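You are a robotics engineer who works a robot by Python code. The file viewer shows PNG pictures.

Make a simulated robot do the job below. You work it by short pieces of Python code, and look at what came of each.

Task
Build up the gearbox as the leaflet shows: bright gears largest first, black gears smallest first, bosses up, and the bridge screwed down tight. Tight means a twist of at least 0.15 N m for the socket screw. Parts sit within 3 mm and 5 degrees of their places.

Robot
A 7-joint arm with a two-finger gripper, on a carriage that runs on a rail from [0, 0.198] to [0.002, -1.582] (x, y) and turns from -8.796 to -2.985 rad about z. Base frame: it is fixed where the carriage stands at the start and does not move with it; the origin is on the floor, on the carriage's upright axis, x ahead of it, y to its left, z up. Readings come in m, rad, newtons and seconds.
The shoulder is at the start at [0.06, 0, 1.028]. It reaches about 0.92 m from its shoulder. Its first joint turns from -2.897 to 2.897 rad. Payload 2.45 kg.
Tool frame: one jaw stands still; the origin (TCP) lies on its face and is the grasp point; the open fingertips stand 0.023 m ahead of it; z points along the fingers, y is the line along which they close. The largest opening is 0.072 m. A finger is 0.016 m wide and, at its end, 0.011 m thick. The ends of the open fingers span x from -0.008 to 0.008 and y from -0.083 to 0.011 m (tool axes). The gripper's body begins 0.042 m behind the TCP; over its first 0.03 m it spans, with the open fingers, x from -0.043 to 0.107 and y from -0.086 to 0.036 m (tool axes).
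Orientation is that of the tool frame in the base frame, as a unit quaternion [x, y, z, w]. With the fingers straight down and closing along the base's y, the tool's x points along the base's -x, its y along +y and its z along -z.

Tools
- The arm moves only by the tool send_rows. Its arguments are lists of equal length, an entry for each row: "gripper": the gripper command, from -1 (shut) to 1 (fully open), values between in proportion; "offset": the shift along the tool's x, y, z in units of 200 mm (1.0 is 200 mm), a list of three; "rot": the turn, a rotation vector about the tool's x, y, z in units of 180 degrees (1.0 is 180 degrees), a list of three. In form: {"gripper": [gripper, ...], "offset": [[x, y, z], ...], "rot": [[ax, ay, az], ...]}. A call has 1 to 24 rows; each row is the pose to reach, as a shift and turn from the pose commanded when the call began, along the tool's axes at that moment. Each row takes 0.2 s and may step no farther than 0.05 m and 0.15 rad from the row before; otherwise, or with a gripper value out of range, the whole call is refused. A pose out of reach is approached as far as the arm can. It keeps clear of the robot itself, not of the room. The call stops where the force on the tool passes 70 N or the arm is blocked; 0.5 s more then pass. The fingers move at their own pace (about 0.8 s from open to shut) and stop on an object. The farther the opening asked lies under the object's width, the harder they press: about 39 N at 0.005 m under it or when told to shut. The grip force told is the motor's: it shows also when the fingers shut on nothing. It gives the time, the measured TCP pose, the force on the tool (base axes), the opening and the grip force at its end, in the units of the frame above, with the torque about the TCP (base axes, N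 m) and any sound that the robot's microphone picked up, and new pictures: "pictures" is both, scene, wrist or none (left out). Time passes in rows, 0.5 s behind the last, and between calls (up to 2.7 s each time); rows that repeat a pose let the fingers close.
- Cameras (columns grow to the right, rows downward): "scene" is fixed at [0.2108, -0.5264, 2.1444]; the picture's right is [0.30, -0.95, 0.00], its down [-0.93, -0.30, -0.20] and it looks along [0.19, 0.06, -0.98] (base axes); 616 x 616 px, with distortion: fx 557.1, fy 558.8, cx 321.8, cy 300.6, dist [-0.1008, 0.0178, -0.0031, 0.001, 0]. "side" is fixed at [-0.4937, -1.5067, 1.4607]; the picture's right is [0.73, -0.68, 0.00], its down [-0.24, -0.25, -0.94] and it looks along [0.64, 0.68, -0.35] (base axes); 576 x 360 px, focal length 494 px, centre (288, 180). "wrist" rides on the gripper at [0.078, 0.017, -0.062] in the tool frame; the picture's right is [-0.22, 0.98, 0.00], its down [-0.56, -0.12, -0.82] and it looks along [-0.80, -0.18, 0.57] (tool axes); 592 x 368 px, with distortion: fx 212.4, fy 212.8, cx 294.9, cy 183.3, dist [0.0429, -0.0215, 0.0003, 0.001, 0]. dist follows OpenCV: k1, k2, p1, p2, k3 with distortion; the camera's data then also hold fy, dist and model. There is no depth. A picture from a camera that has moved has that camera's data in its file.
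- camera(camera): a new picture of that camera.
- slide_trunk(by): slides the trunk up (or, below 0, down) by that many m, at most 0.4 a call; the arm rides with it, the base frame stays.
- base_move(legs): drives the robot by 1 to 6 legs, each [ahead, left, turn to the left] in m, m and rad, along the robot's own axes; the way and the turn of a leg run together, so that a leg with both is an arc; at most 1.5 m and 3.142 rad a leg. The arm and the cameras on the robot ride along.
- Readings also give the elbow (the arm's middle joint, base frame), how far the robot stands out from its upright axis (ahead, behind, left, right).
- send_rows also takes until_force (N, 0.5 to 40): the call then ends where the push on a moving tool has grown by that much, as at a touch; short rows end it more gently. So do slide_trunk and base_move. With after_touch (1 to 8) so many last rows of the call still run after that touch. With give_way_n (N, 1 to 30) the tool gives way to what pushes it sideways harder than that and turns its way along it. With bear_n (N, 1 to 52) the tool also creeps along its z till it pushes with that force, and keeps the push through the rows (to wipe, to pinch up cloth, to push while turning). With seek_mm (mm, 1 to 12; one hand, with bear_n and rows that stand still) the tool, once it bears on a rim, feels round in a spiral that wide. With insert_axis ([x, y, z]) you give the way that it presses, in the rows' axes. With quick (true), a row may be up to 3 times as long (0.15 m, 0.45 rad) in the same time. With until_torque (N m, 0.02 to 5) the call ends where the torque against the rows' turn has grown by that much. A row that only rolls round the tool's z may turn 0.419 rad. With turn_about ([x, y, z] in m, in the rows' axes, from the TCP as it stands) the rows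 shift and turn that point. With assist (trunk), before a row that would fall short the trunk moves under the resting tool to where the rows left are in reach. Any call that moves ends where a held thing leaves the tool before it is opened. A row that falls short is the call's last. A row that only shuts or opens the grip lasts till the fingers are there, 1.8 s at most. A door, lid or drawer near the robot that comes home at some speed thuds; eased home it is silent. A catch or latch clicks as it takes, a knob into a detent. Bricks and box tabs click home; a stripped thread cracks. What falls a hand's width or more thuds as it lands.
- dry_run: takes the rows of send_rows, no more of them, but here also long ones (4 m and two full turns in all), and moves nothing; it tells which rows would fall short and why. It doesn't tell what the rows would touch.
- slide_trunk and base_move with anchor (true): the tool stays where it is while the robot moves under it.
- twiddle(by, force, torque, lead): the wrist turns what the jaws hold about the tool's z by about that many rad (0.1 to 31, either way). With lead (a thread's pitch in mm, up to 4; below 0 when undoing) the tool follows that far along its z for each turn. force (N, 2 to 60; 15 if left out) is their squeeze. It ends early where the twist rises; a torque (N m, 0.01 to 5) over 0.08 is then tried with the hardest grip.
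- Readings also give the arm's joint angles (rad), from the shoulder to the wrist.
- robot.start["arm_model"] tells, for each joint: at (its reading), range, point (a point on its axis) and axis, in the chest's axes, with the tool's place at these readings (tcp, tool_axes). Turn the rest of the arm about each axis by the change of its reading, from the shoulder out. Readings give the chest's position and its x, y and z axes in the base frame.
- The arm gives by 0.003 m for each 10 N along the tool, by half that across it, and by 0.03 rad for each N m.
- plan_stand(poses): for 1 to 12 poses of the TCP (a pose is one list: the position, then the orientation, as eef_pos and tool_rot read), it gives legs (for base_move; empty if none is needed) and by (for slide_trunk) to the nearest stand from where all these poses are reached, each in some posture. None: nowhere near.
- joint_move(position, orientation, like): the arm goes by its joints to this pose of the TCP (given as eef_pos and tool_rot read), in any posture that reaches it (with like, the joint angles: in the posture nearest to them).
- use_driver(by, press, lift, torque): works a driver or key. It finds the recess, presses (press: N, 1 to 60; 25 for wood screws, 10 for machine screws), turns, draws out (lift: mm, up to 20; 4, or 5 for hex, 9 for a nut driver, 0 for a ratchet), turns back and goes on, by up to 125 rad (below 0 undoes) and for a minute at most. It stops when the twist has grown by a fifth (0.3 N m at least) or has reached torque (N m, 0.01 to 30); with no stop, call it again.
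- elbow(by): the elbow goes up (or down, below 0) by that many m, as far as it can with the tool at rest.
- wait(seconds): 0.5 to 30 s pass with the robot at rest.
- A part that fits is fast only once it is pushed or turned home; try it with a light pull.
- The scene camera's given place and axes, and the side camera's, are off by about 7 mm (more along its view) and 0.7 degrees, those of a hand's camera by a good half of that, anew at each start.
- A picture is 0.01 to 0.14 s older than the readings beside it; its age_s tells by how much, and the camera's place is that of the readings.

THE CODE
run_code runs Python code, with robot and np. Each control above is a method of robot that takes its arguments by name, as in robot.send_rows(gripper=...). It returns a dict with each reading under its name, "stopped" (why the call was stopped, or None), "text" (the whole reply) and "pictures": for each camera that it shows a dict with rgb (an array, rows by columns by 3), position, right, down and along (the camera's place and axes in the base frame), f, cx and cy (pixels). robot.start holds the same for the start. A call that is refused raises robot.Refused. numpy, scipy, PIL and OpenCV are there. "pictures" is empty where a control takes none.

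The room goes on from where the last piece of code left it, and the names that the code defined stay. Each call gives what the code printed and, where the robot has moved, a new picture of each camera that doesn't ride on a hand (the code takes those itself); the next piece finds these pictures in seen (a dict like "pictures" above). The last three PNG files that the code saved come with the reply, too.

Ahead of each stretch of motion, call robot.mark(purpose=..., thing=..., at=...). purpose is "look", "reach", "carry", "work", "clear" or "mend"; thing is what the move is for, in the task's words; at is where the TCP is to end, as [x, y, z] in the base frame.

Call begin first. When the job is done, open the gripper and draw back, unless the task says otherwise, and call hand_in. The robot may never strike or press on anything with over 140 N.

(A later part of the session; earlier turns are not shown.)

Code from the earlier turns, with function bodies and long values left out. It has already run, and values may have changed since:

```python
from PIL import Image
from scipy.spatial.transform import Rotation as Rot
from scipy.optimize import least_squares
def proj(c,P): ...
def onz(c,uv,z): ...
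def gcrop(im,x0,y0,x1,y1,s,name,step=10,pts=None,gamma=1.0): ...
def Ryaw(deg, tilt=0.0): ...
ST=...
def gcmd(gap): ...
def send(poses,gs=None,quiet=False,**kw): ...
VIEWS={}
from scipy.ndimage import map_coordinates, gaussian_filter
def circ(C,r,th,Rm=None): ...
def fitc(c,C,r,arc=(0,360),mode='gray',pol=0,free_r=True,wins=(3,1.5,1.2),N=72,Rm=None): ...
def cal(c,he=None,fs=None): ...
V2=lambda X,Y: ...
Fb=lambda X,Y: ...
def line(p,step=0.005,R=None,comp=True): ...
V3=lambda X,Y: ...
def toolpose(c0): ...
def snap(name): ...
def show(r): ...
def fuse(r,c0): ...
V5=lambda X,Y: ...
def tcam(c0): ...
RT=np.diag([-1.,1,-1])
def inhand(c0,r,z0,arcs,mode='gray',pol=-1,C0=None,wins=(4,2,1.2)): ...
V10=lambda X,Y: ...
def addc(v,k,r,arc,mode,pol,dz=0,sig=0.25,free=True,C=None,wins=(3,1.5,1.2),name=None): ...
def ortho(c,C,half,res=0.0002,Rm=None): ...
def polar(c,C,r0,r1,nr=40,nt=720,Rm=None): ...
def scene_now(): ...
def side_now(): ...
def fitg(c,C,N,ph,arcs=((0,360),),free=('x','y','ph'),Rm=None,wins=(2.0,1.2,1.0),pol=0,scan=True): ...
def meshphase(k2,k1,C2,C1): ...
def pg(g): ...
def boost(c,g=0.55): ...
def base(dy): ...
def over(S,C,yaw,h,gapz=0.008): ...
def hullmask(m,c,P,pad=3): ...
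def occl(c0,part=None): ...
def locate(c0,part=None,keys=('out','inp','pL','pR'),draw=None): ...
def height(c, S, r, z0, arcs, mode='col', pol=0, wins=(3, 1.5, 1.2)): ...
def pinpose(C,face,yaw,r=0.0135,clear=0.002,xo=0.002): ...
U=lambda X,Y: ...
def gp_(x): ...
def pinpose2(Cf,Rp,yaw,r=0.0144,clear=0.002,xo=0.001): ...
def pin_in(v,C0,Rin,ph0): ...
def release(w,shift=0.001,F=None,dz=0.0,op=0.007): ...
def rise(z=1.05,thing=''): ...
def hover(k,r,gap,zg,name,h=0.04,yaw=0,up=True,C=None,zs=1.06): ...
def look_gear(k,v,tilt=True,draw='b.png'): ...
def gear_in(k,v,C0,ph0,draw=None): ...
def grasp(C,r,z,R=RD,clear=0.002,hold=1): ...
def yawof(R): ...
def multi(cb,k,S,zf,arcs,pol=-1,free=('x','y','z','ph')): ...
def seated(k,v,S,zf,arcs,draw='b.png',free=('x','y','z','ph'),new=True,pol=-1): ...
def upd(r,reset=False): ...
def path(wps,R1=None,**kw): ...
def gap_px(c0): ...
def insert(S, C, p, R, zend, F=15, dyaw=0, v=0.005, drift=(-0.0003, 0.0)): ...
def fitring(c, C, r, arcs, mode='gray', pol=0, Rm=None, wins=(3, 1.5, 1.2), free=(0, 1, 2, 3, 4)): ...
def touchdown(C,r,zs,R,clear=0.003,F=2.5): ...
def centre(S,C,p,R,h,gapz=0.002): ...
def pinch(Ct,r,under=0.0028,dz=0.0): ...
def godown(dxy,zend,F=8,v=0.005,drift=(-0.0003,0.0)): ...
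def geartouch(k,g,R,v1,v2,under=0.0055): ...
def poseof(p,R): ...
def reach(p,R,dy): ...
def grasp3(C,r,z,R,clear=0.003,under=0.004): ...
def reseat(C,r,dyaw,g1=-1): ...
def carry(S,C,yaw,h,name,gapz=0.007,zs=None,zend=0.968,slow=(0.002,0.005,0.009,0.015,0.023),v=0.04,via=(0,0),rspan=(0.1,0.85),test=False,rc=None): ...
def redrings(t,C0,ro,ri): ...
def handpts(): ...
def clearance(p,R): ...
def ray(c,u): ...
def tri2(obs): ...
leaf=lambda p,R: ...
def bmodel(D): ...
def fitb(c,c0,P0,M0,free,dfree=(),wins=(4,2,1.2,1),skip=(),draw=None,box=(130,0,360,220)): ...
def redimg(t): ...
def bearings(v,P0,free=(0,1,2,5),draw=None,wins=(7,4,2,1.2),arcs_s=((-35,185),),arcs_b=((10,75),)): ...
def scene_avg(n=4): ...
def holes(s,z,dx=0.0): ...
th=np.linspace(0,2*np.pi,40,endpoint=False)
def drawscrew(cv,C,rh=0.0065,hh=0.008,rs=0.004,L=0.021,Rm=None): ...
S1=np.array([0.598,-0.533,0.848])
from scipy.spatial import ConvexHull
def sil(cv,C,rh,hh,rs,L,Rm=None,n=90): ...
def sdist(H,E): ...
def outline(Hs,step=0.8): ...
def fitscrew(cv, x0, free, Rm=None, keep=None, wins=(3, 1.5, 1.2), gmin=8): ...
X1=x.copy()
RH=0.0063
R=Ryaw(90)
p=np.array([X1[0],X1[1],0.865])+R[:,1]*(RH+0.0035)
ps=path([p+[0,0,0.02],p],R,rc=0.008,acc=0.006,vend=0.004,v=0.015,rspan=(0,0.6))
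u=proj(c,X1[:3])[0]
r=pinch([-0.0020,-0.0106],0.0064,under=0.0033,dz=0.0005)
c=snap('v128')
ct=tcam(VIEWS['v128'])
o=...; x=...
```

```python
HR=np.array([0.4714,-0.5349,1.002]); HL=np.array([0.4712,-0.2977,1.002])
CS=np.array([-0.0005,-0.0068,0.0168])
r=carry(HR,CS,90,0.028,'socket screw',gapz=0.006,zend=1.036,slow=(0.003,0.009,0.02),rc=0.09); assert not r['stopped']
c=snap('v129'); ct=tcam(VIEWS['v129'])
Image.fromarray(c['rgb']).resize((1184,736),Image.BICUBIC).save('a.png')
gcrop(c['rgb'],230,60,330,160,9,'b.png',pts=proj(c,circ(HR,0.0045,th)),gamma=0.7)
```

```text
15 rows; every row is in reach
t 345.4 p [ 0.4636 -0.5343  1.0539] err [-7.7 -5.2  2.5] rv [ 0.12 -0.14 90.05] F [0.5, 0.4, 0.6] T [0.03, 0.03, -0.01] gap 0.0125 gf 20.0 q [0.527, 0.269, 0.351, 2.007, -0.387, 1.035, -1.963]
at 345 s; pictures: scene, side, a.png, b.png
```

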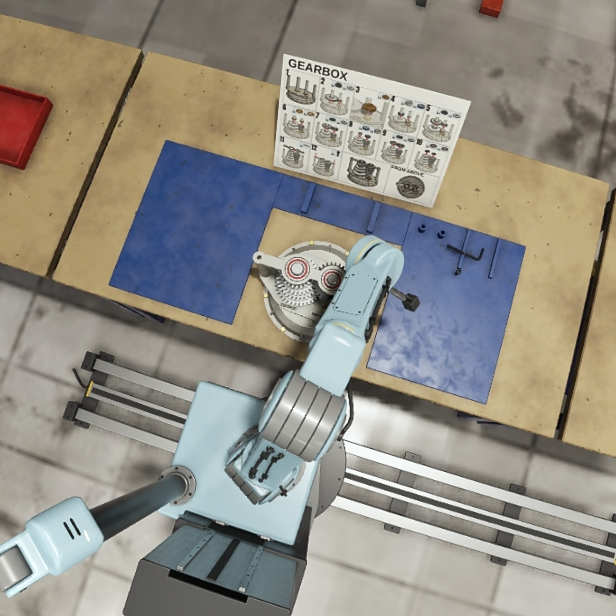

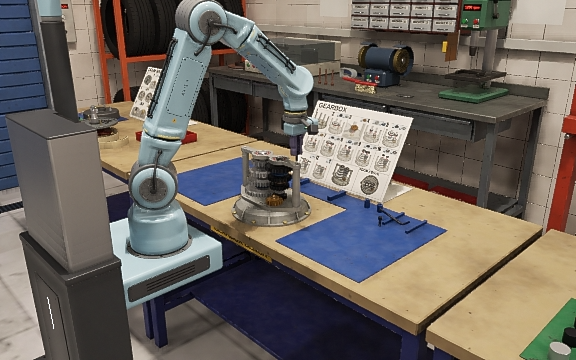

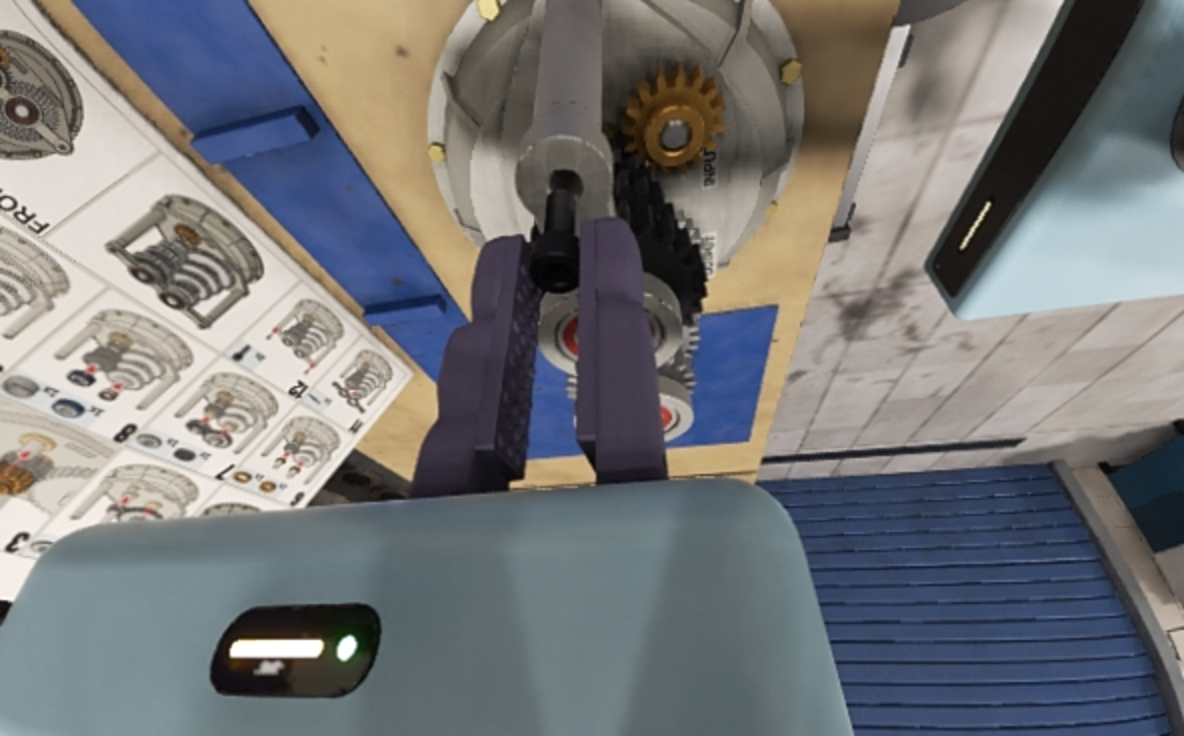

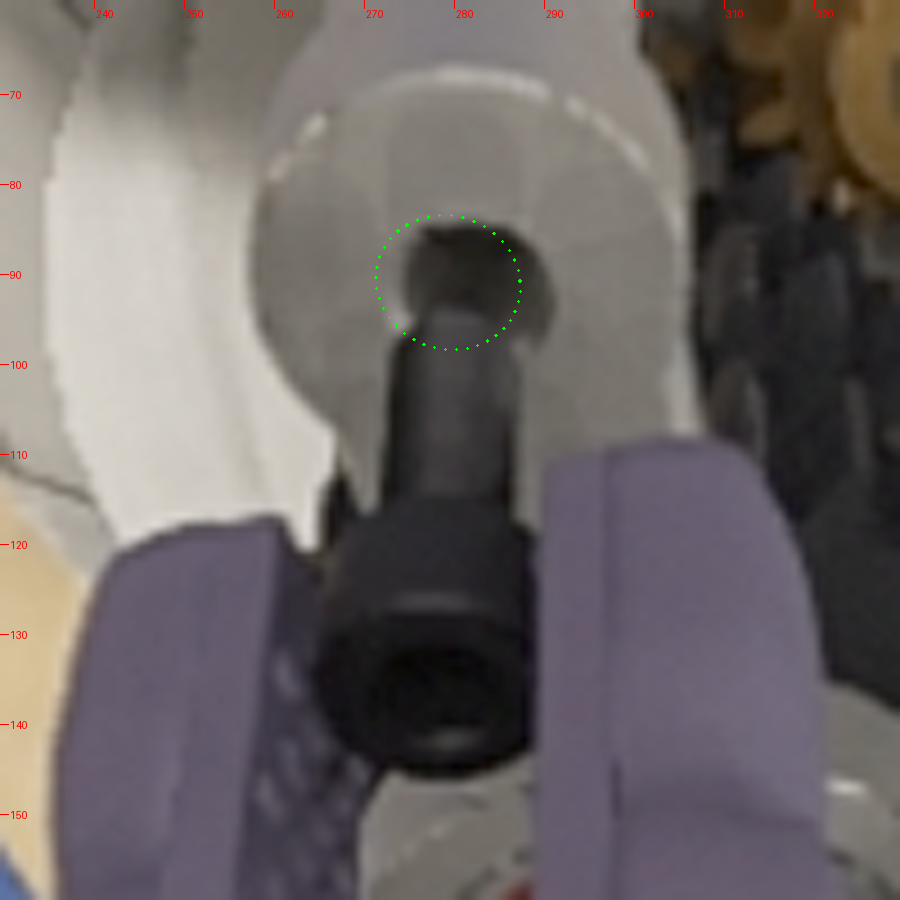

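```python
keepS=lambda e,K:((K==1)&(e[:,1]>99))|((K==0)&(e[:,1]>140)&(e[:,0]<288)&(e[:,0]>272))
for zt in (0.015,0.0165,0.018):
    x,rms,e,o=fitscrew(ct,[-0.0005-(zt-0.0168)*0.9,-0.007,zt,0.0063,0.008,0.004,0.0196,0,0],[0,1,5],Rm=RT,keep=keepS)
    print((x*1000).round(2),rms,len(e))
Ht=ST['R'].T@(HR-ST['p']); print('hole by readings',Ht)
pts=[]
for dz in (-0.001,0,0.001):
    C0=np.array([Ht[0]-0.001-dz*0.6,Ht[1]+0.0015,Ht[2]+dz])
    f=fitc(ct,C0,0.0049,[(-100,100)],'gray',0,Rm=RT,wins=(2,1.5,1.2))
    g=fitc(ct,f['C'],0.0138,[(-110,110)],'gray',-1,Rm=RT,wins=(2,1.5,1.2))
    print(dz,'hole',f['C'],f['r'],f['rms'],'end',g['C'],g['r'],g['rms'])
print(RT)
gcrop(c['rgb'],250,55,320,125,13,'b.png',pts=np.vstack([f['fit'],g['fit'],o]),gamma=0.7)
gcrop(c['rgb'],250,55,320,125,13,'a.png',gamma=0.7)
```

```text
[ 1.08 -6.84 15.    6.3   8.    3.86 19.6   0.    0.  ] 0.08432994792202048 63
[-0.37 -7.33 16.5   6.3   8.    3.95 19.6   0.    0.  ] 0.08706985199980188 63
[-1.85 -7.82 18.    6.3   8.    4.04 19.6   0.    0.  ] 0.07685088540945118 65
hole by readings [ 0.0007 -0.0077  0.0519]
-0.001 hole [-0.0005 -0.006   0.0509] 0.004702063449619563 0.21798751856334098 end [-0.0014 -0.0061  0.0509] 0.013167330978434831 0.33598997325872465
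0 hole [-0.0011 -0.0062  0.0519] 0.004737752178371902 0.2181079409298452 end [-0.0019 -0.0063  0.0519] 0.013274243955377161 0.36204818895169855
0.001 hole [-0.0018 -0.0064  0.0529] 0.004790980817269886 0.20736482505725073 end [-0.0006 -0.0062  0.0529] 0.013472489843669215 0.1694165487093649
[[-1.  0.  0.]
 [ 0.  1.  0.]
 [ 0.  0. -1.]]
at 345 s; pictures: b.png, a.png
```

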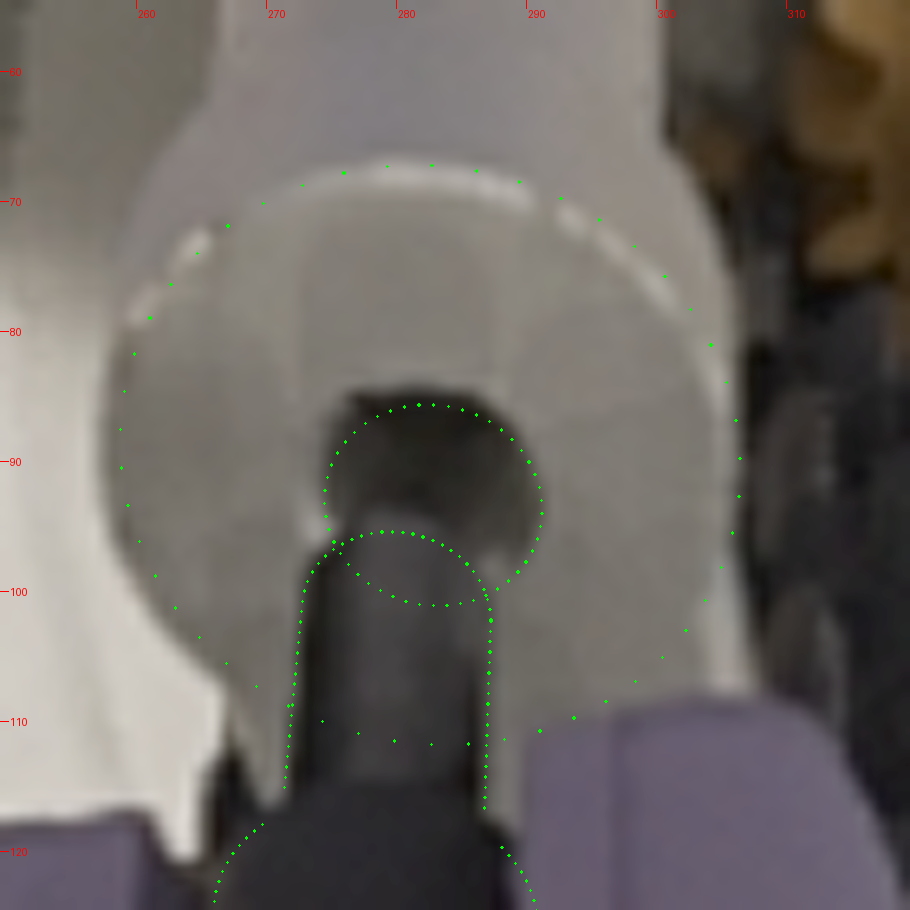

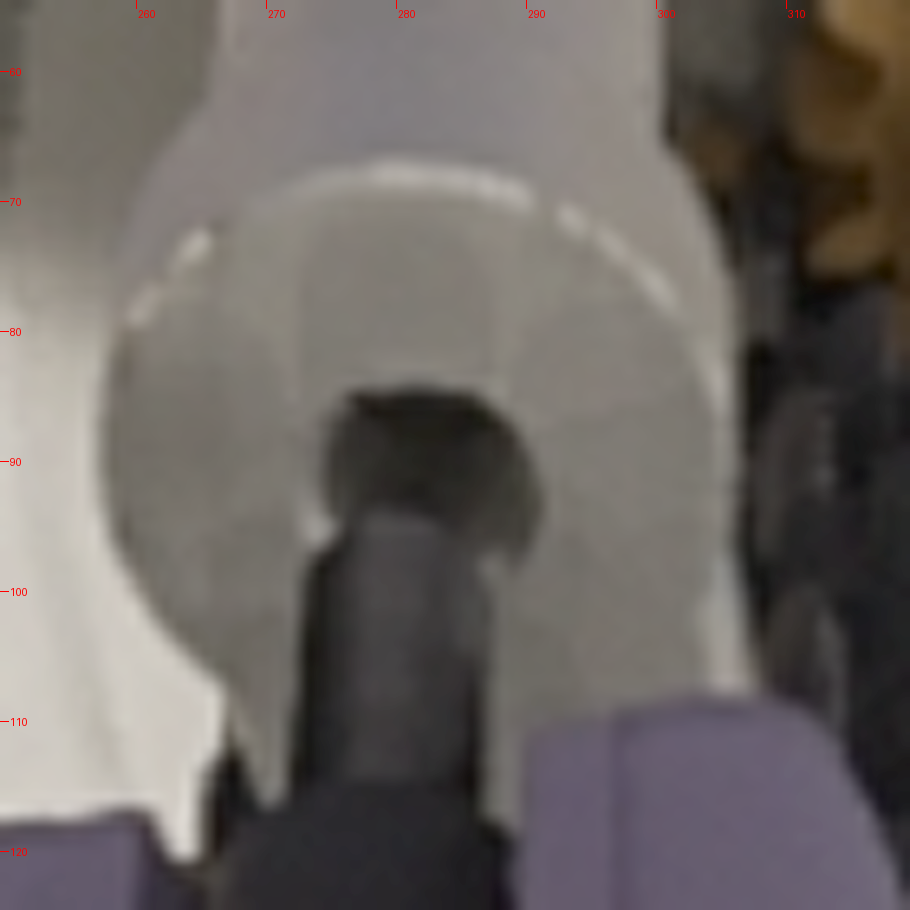

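```python
for dz in (-0.001,0,0.001):
    C0=np.array([Ht[0]-0.0008-dz*0.6,Ht[1]+0.0013,Ht[2]+dz])
    f=fitc(ct,C0,0.0049,[(70,290)],'gray',1,Rm=RT,wins=(2,1.5,1.2))
    g=fitc(ct,f['C'],0.0138,[(215,305)],'gray',0,Rm=RT,wins=(2,1.5,1.2),free_r=False)
    print(dz,'hole',f['C']*1000,f['r'],f['rms'],'end',g['C']*1000,g['r'],g['rms'])
C0=np.array([Ht[0]-0.0008,Ht[1]+0.0013,Ht[2]]); f=fitc(ct,C0,0.0049,[(70,290)],'gray',1,Rm=RT,wins=(2,1.5,1.2))
# highlight on the chamfer, hand-read
hl=np.array([[260,79],[264.8,73],[278,68],[282,68],[286,68.6],[289.5,69.5],[293.2,71],[296.5,73.5],[300.7,77.6],[304,85]])
W=onz(ct,hl,Ht[2]+0.0003); so=least_squares(lambda q:np.hypot(W[:,0]-q[0],W[:,1]-q[1])-q[2],[0,-0.0065,0.013]); print('chamfer',so.x*1000,(so.fun*1000).round(2))
x,rms,e,o=fitscrew(ct,[-0.0005,-0.007,0.0168,0.0063,0.008,0.004,0.0196,0,0],[0,1,5],Rm=RT,keep=keepS)
print(x*1000)
gcrop(c['rgb'],250,55,320,125,13,'b.png',pts=np.vstack([f['fit'],proj(ct,circ([so.x[0],so.x[1],Ht[2]+0.0003],so.x[2],th,RT)),proj(ct,circ([x[0],x[1],Ht[2]],0.004,th[::2],RT))]),gamma=0.7)
```

```text
-0.001 hole [ 0.4095 -5.9505 50.8761] 0.004650019370304761 0.09321391276120627 end [ 0.497  -6.3213 50.8761] 0.0138 0.05717777523227606
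0 hole [-0.2003 -6.1586 51.8761] 0.004692170649239458 0.08739976083946635 end [-0.1125 -6.657  51.8761] 0.0138 0.07048312079287464
0.001 hole [-0.8074 -6.3516 52.8761] 0.00473314205070919 0.08544437646014588 end [-0.7019 -6.9978 52.8761] 0.0138 0.07354211854771206
chamfer [-0.2187 -6.7854 13.3905] [ 0.01  0.06 -0.08 -0.09 -0.08  0.01  0.14  0.04  0.12 -0.13]
[-0.6674 -7.4222 16.8     6.3     8.      3.967  19.6     0.      0.    ]
at 345 s; pictures: b.png
```

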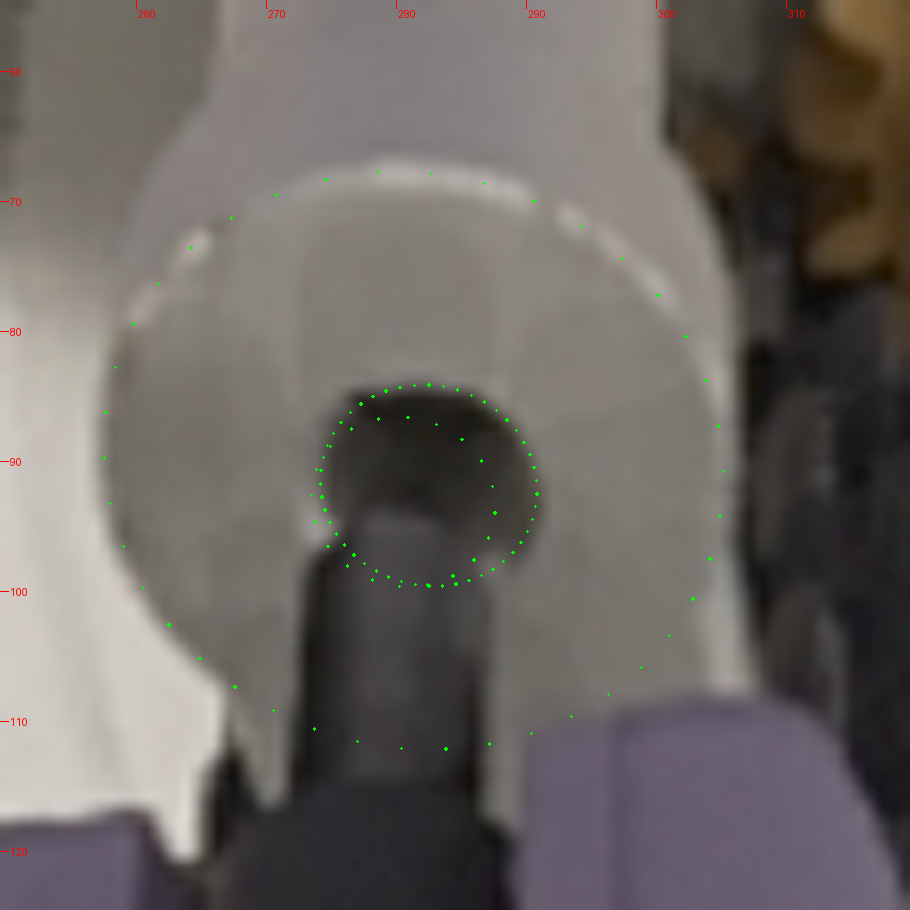

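```python
d=ST['R']@np.array([0.0002,0.0009,0]); print(d)
robot.mark(purpose='carry',thing='socket screw',at=[float(ST['p'][0]+d[0]),float(ST['p'][1]+d[1]),1.034])
r=godown(d[:2],1.031,F=4,v=0.003)
c=snap('v130'); ct=tcam(VIEWS['v130'])
gcrop(c['rgb'],230,70,330,170,9,'b.png',pts=proj(ct,circ([x[0],x[1],ST['p'][2]-1.002],0.0134,th,RT)),gamma=0.7)
```

```text
[-0.0009 -0.0002 -0.    ]
t 348.0 p [ 0.464  -0.533   1.0313] err [-7.7 -5.2  2.5] rv [ 0.03 -0.35 90.17] F [3.0, 1.1, -2.3] T [0.0, -0.05, 0.03] gap 0.012 gf 18.6 q [0.518, 0.298, 0.346, 2.044, -0.379, 0.949, -1.922]
   > stopped in row 10: the force on the tool changed by as much as was asked; the commanded pose now lies on the row's line, as far along as the tool got
at 348 s; pictures: scene, side, b.png
```

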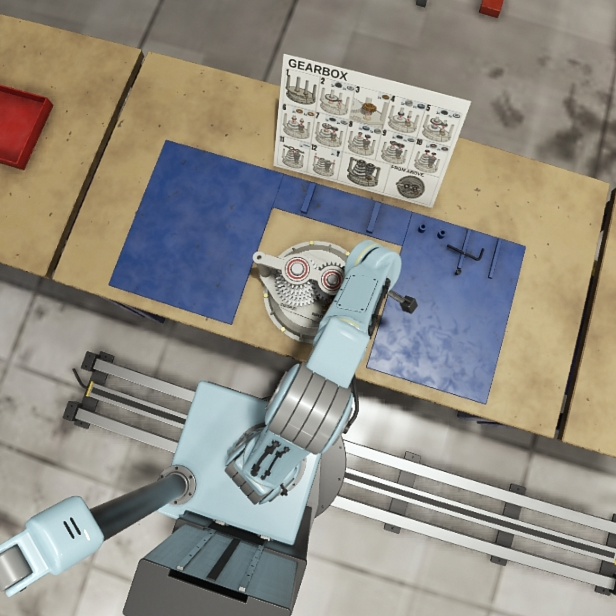

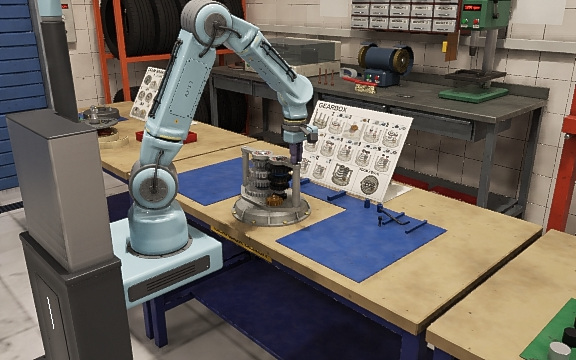

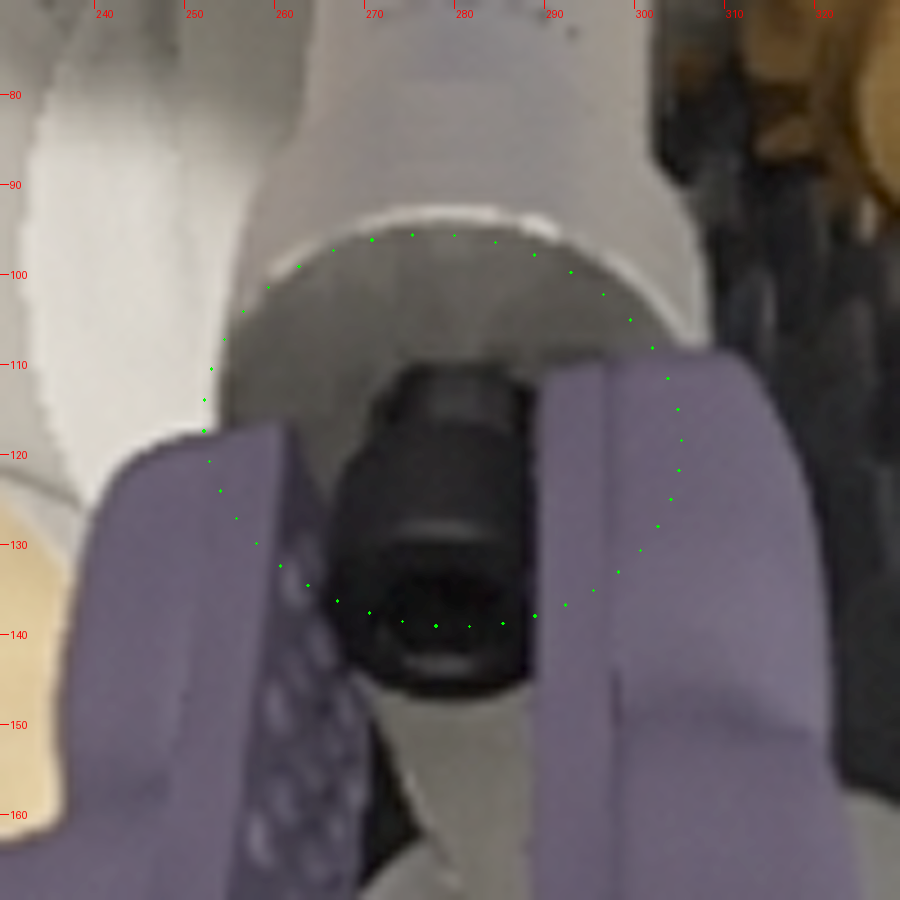

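```python
r=robot.wait(seconds=0.5); upd(r); show(r)
c=snap('v131'); ct=tcam(VIEWS['v131'])
zb=ST['p'][2]-1.002
hl=np.array([[260.5,99.7],[265,96.6],[271,94.2],[276,93.2],[281,93.2],[285,93.8],[289,94.8],[294,97.2],[299,100.5],[303,104.5],[305.5,107.5]])
for dz in (-0.001,0,0.001):
    W=onz(ct,hl,zb+dz+0.0003); so=least_squares(lambda q:np.hypot(W[:,0]-q[0],W[:,1]-q[1])-q[2],[0,-0.0065,0.013]); so2=least_squares(lambda q:np.hypot(W[:,0]-q[0],W[:,1]-q[1])-0.0134,[0,-0.0065]); print('chamfer',dz,so.x*1000,so2.x*1000)
keepH=lambda e,K:((K==0)&(e[:,1]>140)&(e[:,0]<288)&(e[:,0]>272))
for zt in (0.014,0.015,0.016,0.017):
    xx,rms,e,o=fitscrew(ct,[-0.0012-(zt-0.0168)*0.9,-0.007,zt,0.0063,0.008,0.004,0.0196,0,0],[0,1],Rm=RT,keep=keepH); print(xx[:3]*1000,rms,len(e))
xx,rms,e,o=fitscrew(ct,[0.0005,-0.0066,0.015,0.0063,0.008,0.004,0.0196,0,0],[0,1],Rm=RT,keep=keepH)
gcrop(c['rgb'],245,85,315,155,13,'b.png',pts=np.vstack([drawscrew(ct,xx[:3],0.0063,0.008,0.004,zb-0.023,Rm=RT)]),gamma=0.5)
```

```text
t 348.5 p [ 0.464  -0.5331  1.0333] err [-7.7 -5.3  4.6] rv [ 0.01 -0.33 89.98] F [4.09, 1.11, -0.54] T [0.07, -0.1, 0.02] gap 0.012 gf 18.7 q [0.517, 0.297, 0.342, 2.04, -0.382, 0.958, -1.915]
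chamfer -0.001 [-0.9928 -6.6597 13.845 ] [-0.5289 -6.4475]
chamfer 0 [-1.7543 -6.909  14.    ] [-1.1283 -6.6226]
chamfer 0.001 [-2.5159 -7.1583 14.1551] [-1.7274 -6.7975]
[ 1.1379 -6.2976 14.    ] 0.07547415215625096 21
[ 0.1245 -6.5974 15.    ] 0.0781721446421969 20
[-0.8588 -6.9558 16.    ] 0.06869126364590239 21
[-1.8678 -7.2084 17.    ] 0.07252076801712762 20
at 348 s; pictures: scene, side, b.png
```

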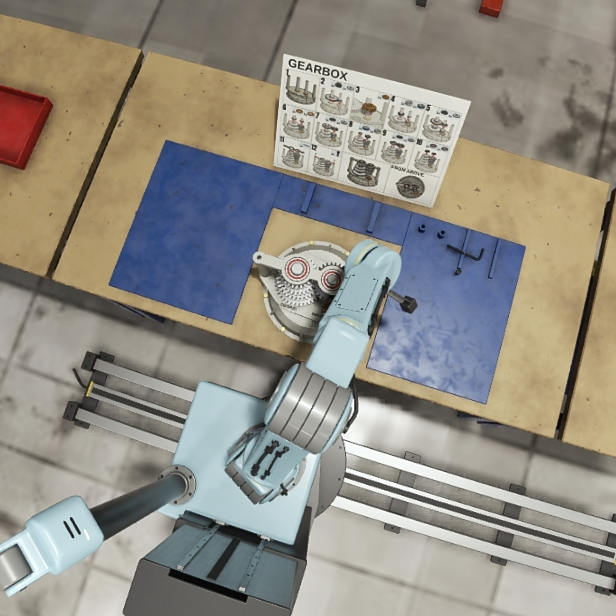

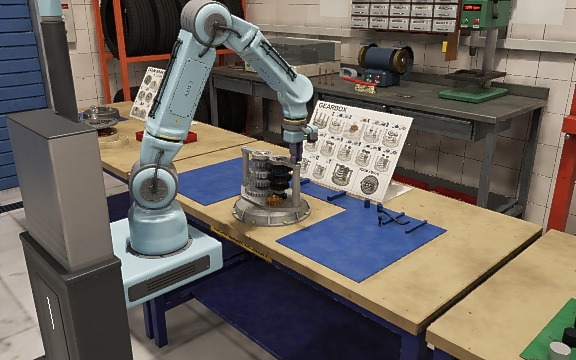

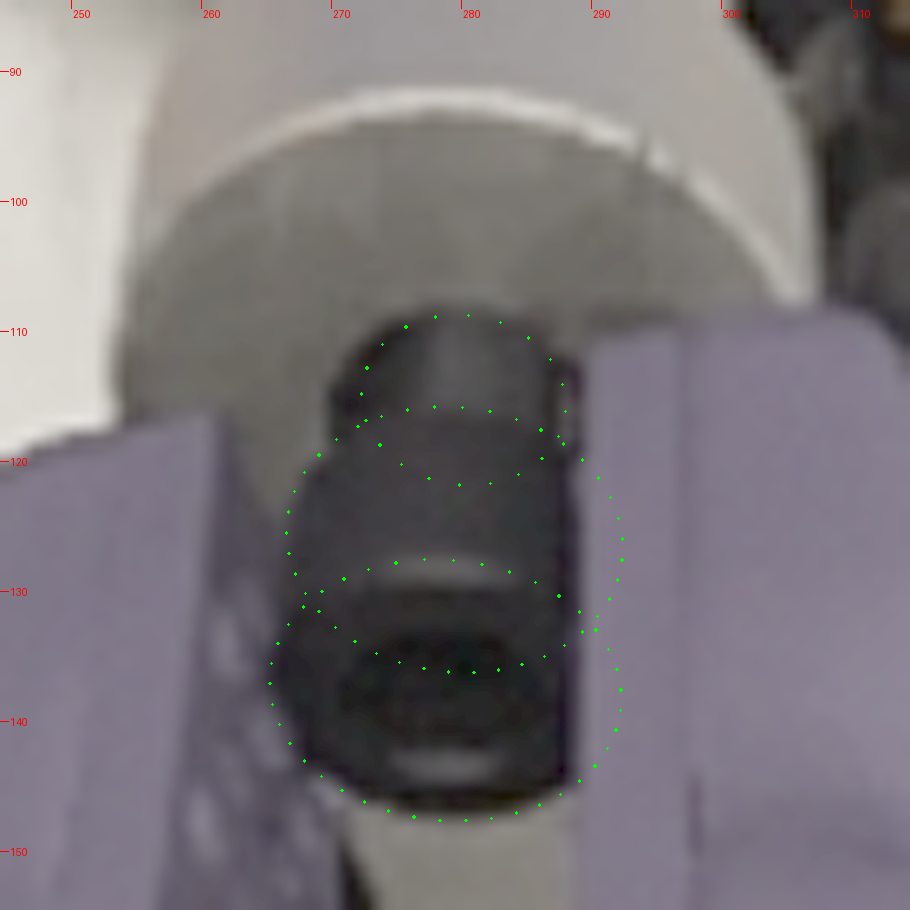

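```python
ST['ep']=ST['p']-ST['cp']
robot.mark(purpose='work',thing='socket screw',at=[0.4646,-0.5326,1.0305])
r=send([(ST['cp']+[0.0006,0.0005,-0.0003],ST['cR'])]); assert not r['stopped']
r=robot.twiddle(by=12.6,force=15,torque=0.3,lead=1.25); print(r['text']); upd(r,'all'); show(r)
c=snap('v132'); ct=tcam(VIEWS['v132'])
Image.fromarray(c['rgb']).resize((1184,736),Image.BICUBIC).save('a.png')
gcrop(c['rgb'],230,70,330,170,9,'b.png',gamma=0.6)
```

```text
t 348.9 p [ 0.464  -0.5329  1.0334] err [-8.3 -5.6  4.9] rv [ 0.01 -0.28 89.86] F [4.4, -1.2, 0.2] T [-0.04, -0.07, -0.02] gap 0.012 gf 18.7 q [0.515, 0.297, 0.342, 2.04, -0.384, 0.96, -1.913]
time_s: 380.3
eef_pos: [0.4679, -0.5377, 1.0315]
tool_rot: [0.943, -0.334, -0.007, 0.009]
contact_force: [-0.7, 1.1, 0.1]
torque: [0.02, 0.02, 0.03]
finger_gap: 0.0116
grip_force: 39.2
joint angles: [-0.574, 0.496, -1.063, 2.019, 0.216, 1.11, 2.768]
elbow: [0.2571, -0.3551, 1.3766]
trunk travel left (down, up): [-0.512, 0.078]
robot x, y, heading: [-0.0029, -0.4439, 0.005]
stands out: [0.541, 0.228, 0.85, 1.351]
chest position: [0.0015, -0.4419, 1.0286]
chest axes: [[1.0, 0.0053, 0.0001], [-0.0053, 1.0, -0.0001], [-0.0001, 0.0001, 1.0]]
fingers rolled: 6.074
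strokes: 5
stopped: the arm has no room for the strokes
t 380.3 p [ 0.4675 -0.5376  1.0313] err [-7.9 -5.4  4.7] rv [  1.11   1.14 141.02] F [-0.7, 1.1, 0.1] T [0.02, 0.02, 0.03] gap 0.0116 gf 39.2 q [-0.574, 0.496, -1.063, 2.019, 0.216, 1.11, 2.768]
   > fingers rolled: 6.074
   > strokes: 5
   > stopped: the arm has no room for the strokes
at 380 s; pictures: scene, side, a.png, b.png
```

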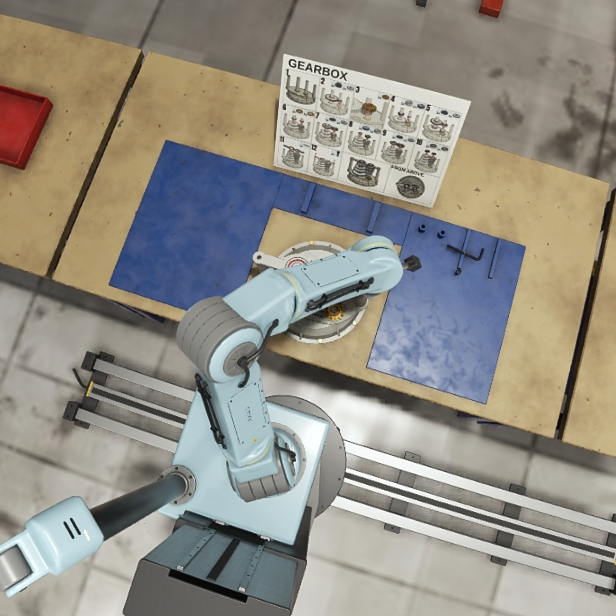

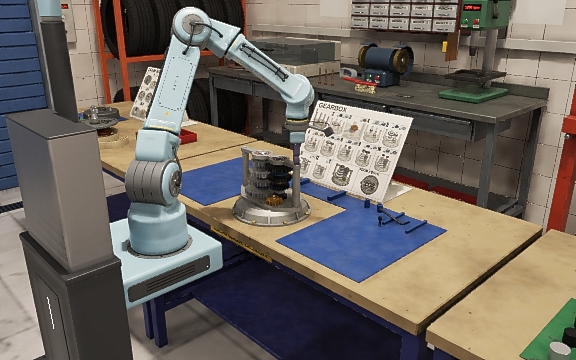

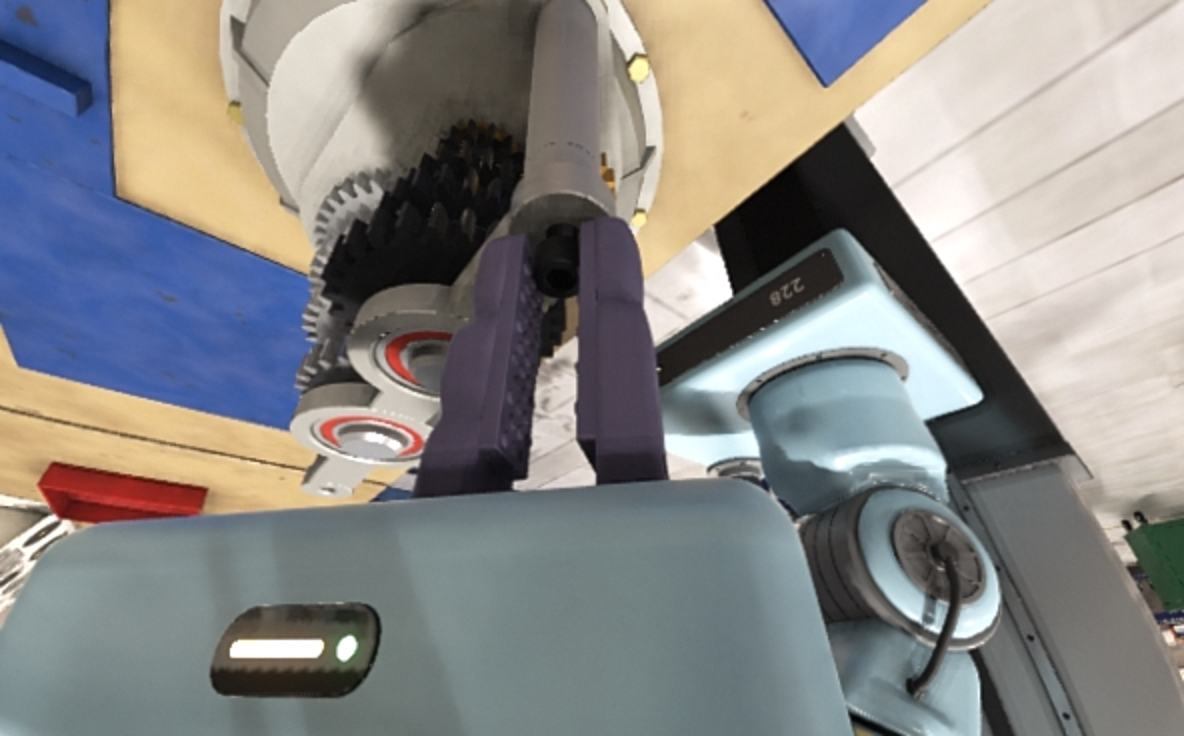

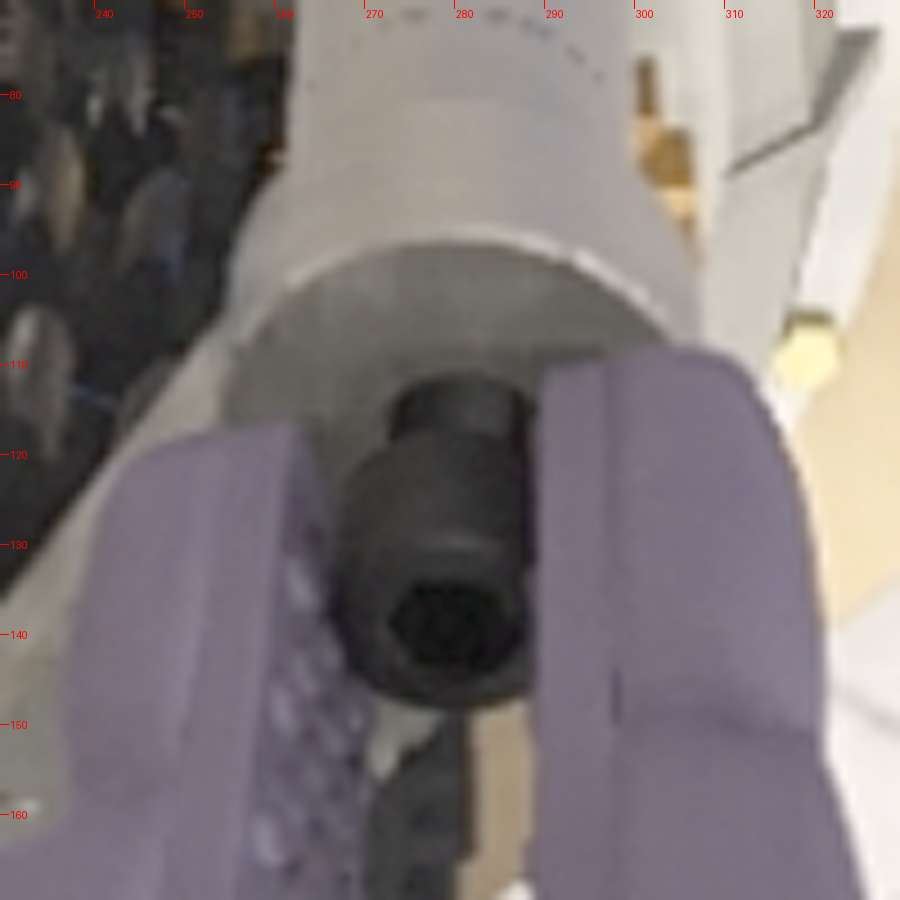

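```python
print(robot.start['arm_model'])
def headfit(name,draw=None,closed=True):
    c0=VIEWS[name]; ct=tcam(c0); R=c0['tR']; Rm=R.T@np.eye(3)   # base axes seen in the tool frame
    Rm=Rm@Rot.from_euler('z',yawof(R),degrees=True).as_matrix()
    zb=(1.002-c0['tp'][2])/R[2,2]
    return ct,Rm,zb
ct,Rm,zb=headfit('v132'); print(Rm.round(3),zb)
g=fitc(ct,[-0.002,-0.0063,zb],0.0131,[(120,240)],'gray',1,Rm=Rm,free_r=False,wins=(3,1.5,1.2)); print(g['C']*1000,g['rms'],g['n'])
for zt in (0.014,0.015,0.016,0.017):
    xx,rms,e,o=fitscrew(ct,[-0.002-(zt-0.0168)*0.9,-0.007,zt,0.0063,0.008,0.004,0.0196,0,0],[0,1],Rm=Rm,keep=keepH); print(xx[:3]*1000,rms,len(e))
gcrop(ct['rgb'],245,85,315,155,13,'b.png',pts=np.vstack([g['fit'],drawscrew(ct,[-0.001,-0.0066,0.0155],0.0063,0.008,0.004,zb-0.0235,Rm=Rm)]),gamma=0.5)
for a in (-3.0,-4.2,-5.4,-6.0):
    n=6; print(a,robot.dry_run(gripper=[0]*n,offset=[[0,0,0]]*n,rot=[[0,0,a/np.pi*(k+1)/n] for k in range(n)])['text'])
print(ST['R'][:,2],ST['cR'][:,2],ST['eR'])
```

```text
{'at': [1.22156, 0.14661, -0.42481, 1.77727, -0.35692, 1.45997, -2.08445], 'range': [[-2.86234, 2.86234], [-1.46608, 2.05949], [-2.56563, 2.56563], [0.03491, 2.56563], [-2.86234, 2.86234], [-2.86234, 2.86234], [-3.00197, 3.00197]], 'point': [[0.06, 0.0, -0.1684], [0.06, 0.0, 0.0], [0.0661, -0.0167, 0.1205], [0.0773, -0.0935, 0.3964], [0.0695, -0.2038, 0.3979], [0.0502, -0.4107, 0.3245], [0.0502, -0.4107, 0.2545]], 'axis': [[0.0, 0.0, -1.0], [0.9396, 0.3422, 0.0], [0.05, -0.1372, 0.9893], [0.9956, -0.0713, -0.0602], [-0.0874, -0.9388, -0.3331], [0.7542, -0.4255, -0.5001], [0.0001, 0.0, -1.0]], 'slides': [False, False, False, False, False, False, False], 'tcp': [0.0502, -0.4107, 0.1429], 'tool_axes': [[-1.0, 0.0001, -0.0001], [0.0001, 1.0, 0.0], [0.0001, 0.0, -1.0]]}
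[[-1.     0.    -0.009]
 [-0.     1.     0.019]
 [ 0.009  0.019 -1.   ]] 0.029355576540718565
[-0.8105 -6.3762 29.3435] 0.07479414498043954 22
[ 0.2648 -6.1884 14.    ] 0.0795123459158059 20
[-0.7586 -6.5116 15.    ] 0.09276147796340829 19
[-1.7726 -6.803  16.    ] 0.07784355446614886 20
[-2.7899 -7.1288 17.    ] 0.031351917401842955 19
-3.0 every row is in reach
-4.2 every row is in reach
-5.4 every row is in reach
-6.0 every row is in reach
[-0.0191 -0.0094 -0.9998] [-0.0314 -0.0045 -0.9995] [-0.0051 -0.0124 -0.0112]
at 380 s; pictures: scene, side, b.png
```

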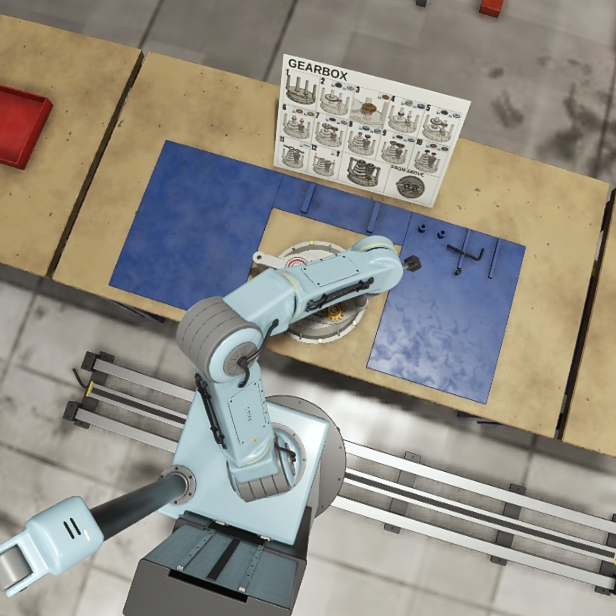

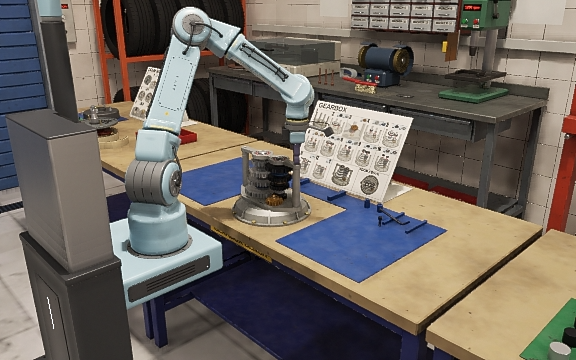

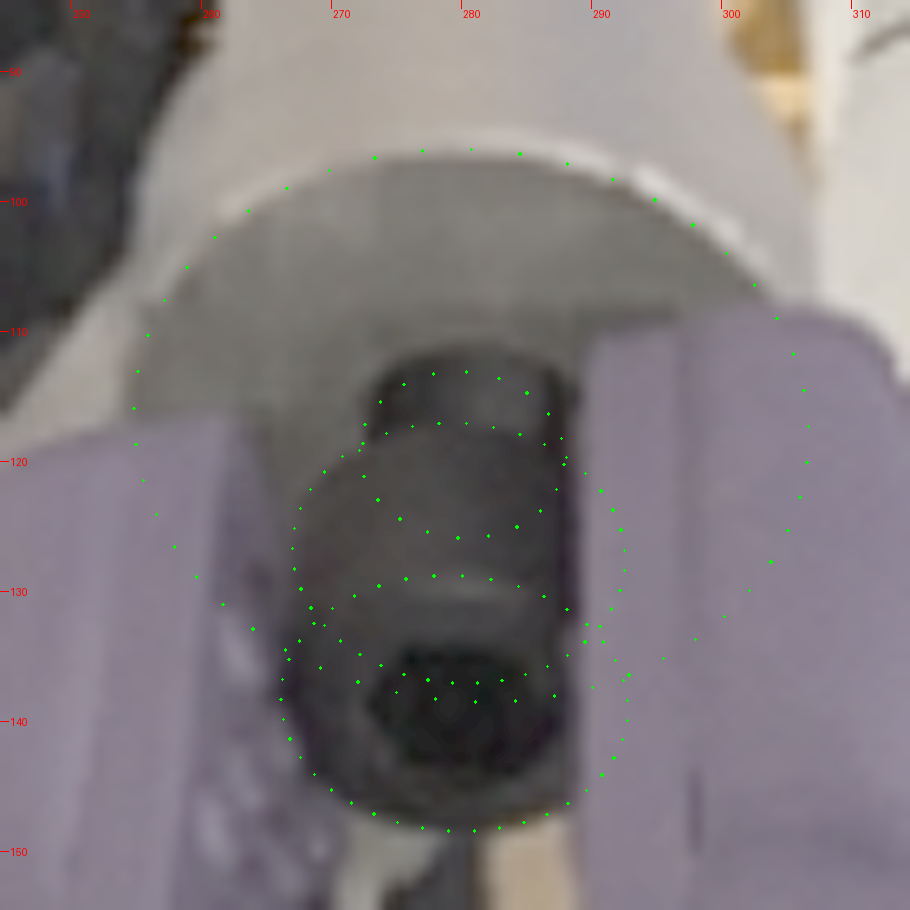

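```python
def rebase():
    ST['cp']=ST['p'].copy(); ST['cR']=ST['R'].copy(); ST['ep']=np.zeros(3); ST['eR']=np.zeros(3)
def prof(ang,w=0.41,acc=0.2):
    for n in range(2,40):
        k=np.arange(n); g=np.minimum(np.minimum((k+1)*acc,(n-k)*acc),w)
        if g.sum()>=abs(ang): return np.cumsum(g)/g.sum()
Rz=lambda a:Rot.from_rotvec([0,0,a]).as_matrix()
def backrows(ang,a0,a1,dA=(0,0,0),clear=0.006):
    # a0: screw axis in tool xy now; a1: at the end; dA: shift of the axis point over the stroke (base)
    R0=ST['cR']; A=ST['cp']+R0@np.r_[a0,0]; u=prof(ang); ps=[]; n=len(u)
    for k,s in enumerate(u):
        a=np.array(a0)*(1-s)+np.array(a1)*s
        b=min(1,(k+1)/1.5,(n-1-k)/2)           # stand-off of the fixed finger
        a[1]=a[1]*(1-b)+b*min(a[1],-0.0063-clear)
        R=R0@Rz(-ang*s); ps.append((A+np.array(dA)*s-R@np.r_[a,0],R))
    return ps
rebase()
robot.mark(purpose='work',thing='socket screw',at=[0.461,-0.533,1.033])
ps=backrows(5.39,[-0.0008,-0.0058],[0,-0.0103],dA=(0,0,0.002),clear=0.0065)
print(len(ps)); 
r=send([(ST['cp'],ST['cR'])]+ps,gcmd(0.0255),until_force=12)
c=snap('v133'); print(ST['R'][:,2],yawof(ST['R']),r['elbow'])
gcrop(c['rgb'],225,70,325,170,9,'b.png',gamma=0.6)
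```

```text
15
Traceback (most recent call last):
  File "code174", line 22, in <module>
    r=send([(ST['cp'],ST['cR'])]+ps,gcmd(0.0255),until_force=12)
  File "code6", line 51, in send
    r=robot.send_rows(**mkrows(poses[i:i+24],gs[i:i+24]),**kw)
Refused: row 2 steps farther than a row can; nothing moved
at 380 s; pictures: scene, side
```

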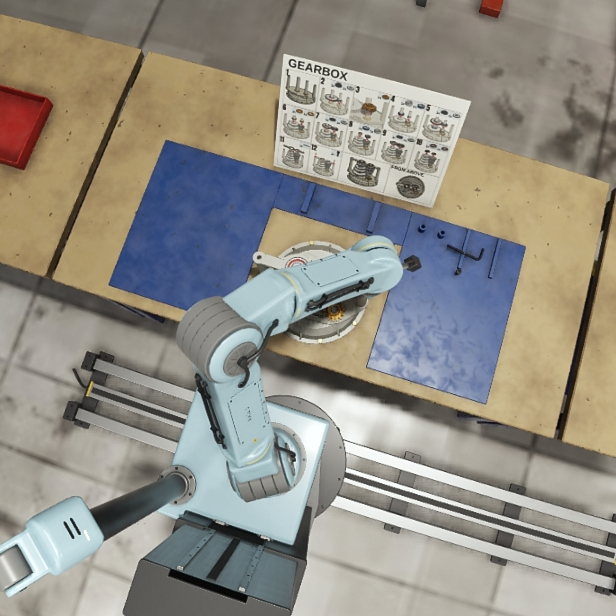

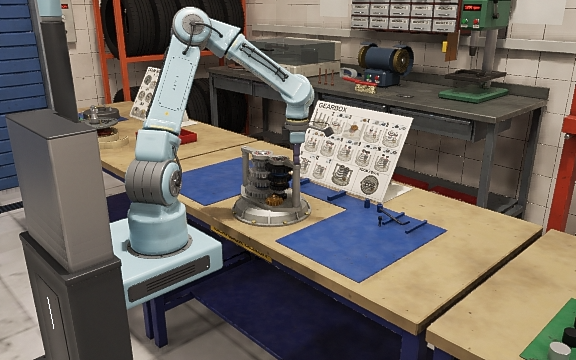

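```python
def sendT(poses,gs,T,**kw):
    # rows given about a point T (tool axes) that rides with the tool
    T=np.array(T,float); R0,p0=ST['cR'],ST['cp']; P0=p0+R0@T
    off=[[float(v) for v in np.round(R0.T@(p+R@T-P0)/0.2,9)] for p,R in poses]
    rot=[[float(v) for v in np.round(Rot.from_matrix(R0.T@R).as_rotvec()/np.pi,9)] for p,R in poses]
    if not hasattr(gs,'__len__'): gs=[gs]*len(poses)
    r=robot.send_rows(gripper=[float(g) for g in gs],offset=off,rot=rot,turn_about=[float(v) for v in T],**kw)
    ST['cp'],ST['cR']=poses[-1]; ST['g']=gs[-1]
    upd(r,reset='all' if r['stopped'] else False); show(r); return r
def steps(ang,w=0.41,e=0.14):
    n=int(np.ceil((abs(ang)-2*e-0.56)/w)); mid=(abs(ang)-2*e-0.56)/n
    return np.cumsum([e,0.28]+[mid]*n+[0.28,e])
def backrows(ang,a0,a1,dA0=(0,0,0),dA1=(0,0,0),clear=0.006):
    R0=ST['cR']; A=ST['cp']+R0@np.r_[a0,0]+np.array(dA0); T=np.array([0,-0.0063-clear,0]); ps=[]
    for a in steps(ang):
        R=R0@Rz(-a); ps.append((A-R@T,R))
    ps[-1]=(A+np.array(dA1)-R@np.r_[a1,0],R)
    return ps,T
ps,T=backrows(5.39,[-0.0008,-0.0058],[0,-0.0103],dA0=(0,0,0.002),clear=0.0065); print(len(ps))
r=sendT([(ST['cp'],ST['cR'])]+ps,gcmd(0.0255),T,until_force=12)
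c=snap('v133'); print(ST['R'][:,2],yawof(ST['R']),r['elbow'])
gcrop(c['rgb'],225,70,325,170,9,'b.png',gamma=0.6)
```

```text
16
Traceback (most recent call last):
  File "code175", line 21, in <module>
    r=sendT([(ST['cp'],ST['cR'])]+ps,gcmd(0.0255),T,until_force=12)
  File "code175", line 8, in sendT
    r=robot.send_rows(gripper=[float(g) for g in gs],offset=off,rot=rot,turn_about=[float(v) for v in T],**kw)
Refused: row 3 steps farther than a row can; nothing moved
at 380 s; pictures: scene, side
```

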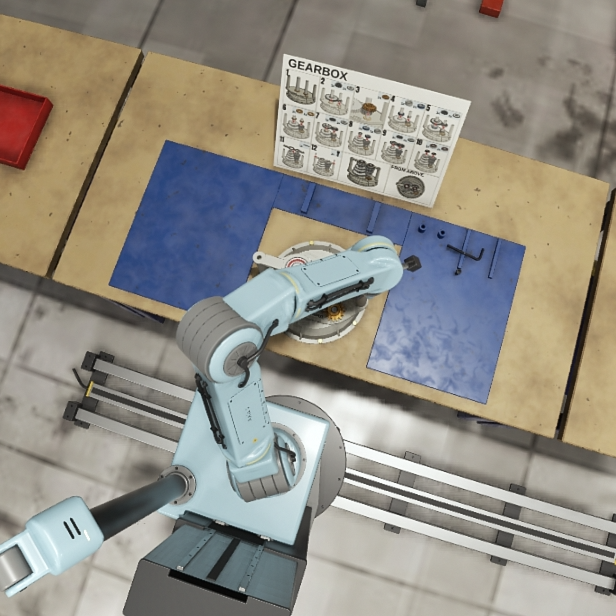

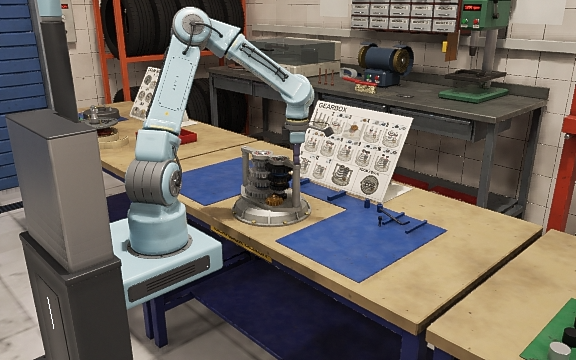

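```python
def steps(ang,w=0.36,e=0.12):
    n=int(np.ceil((abs(ang)-6*e)/w)); mid=(abs(ang)-6*e)/n
    return np.cumsum([e,2*e]+[mid]*n+[2*e,e])
ps,T=backrows(5.39,[-0.0008,-0.0058],[0,-0.0103],dA0=(0,0,0.002),clear=0.0065); print(len(ps))
r=sendT([(ST['cp'],ST['cR'])]+ps,gcmd(0.0255),T,until_force=12,quick=True)
c=snap('v133'); print(ST['R'][:,2],yawof(ST['R']),r['elbow'])
gcrop(c['rgb'],225,70,325,170,9,'b.png',gamma=0.6)
```

```text
17
t 384.6 p [ 0.4599 -0.5327  1.0333] err [-0.3 -0.1 -0.2] rv [ 0.34  1.23 89.93] F [-0.2, 0.3, -0.3] T [0.02, 0.02, 0.01] gap 0.0256 gf 0.1 q [0.394, 0.284, 0.204, 2.046, -0.353, 0.972, -1.958]
[-0.0175 -0.0099 -0.9998] 89.93371477488655 [0.2024, -0.4904, 1.4081]
at 385 s; pictures: scene, side, b.png
```

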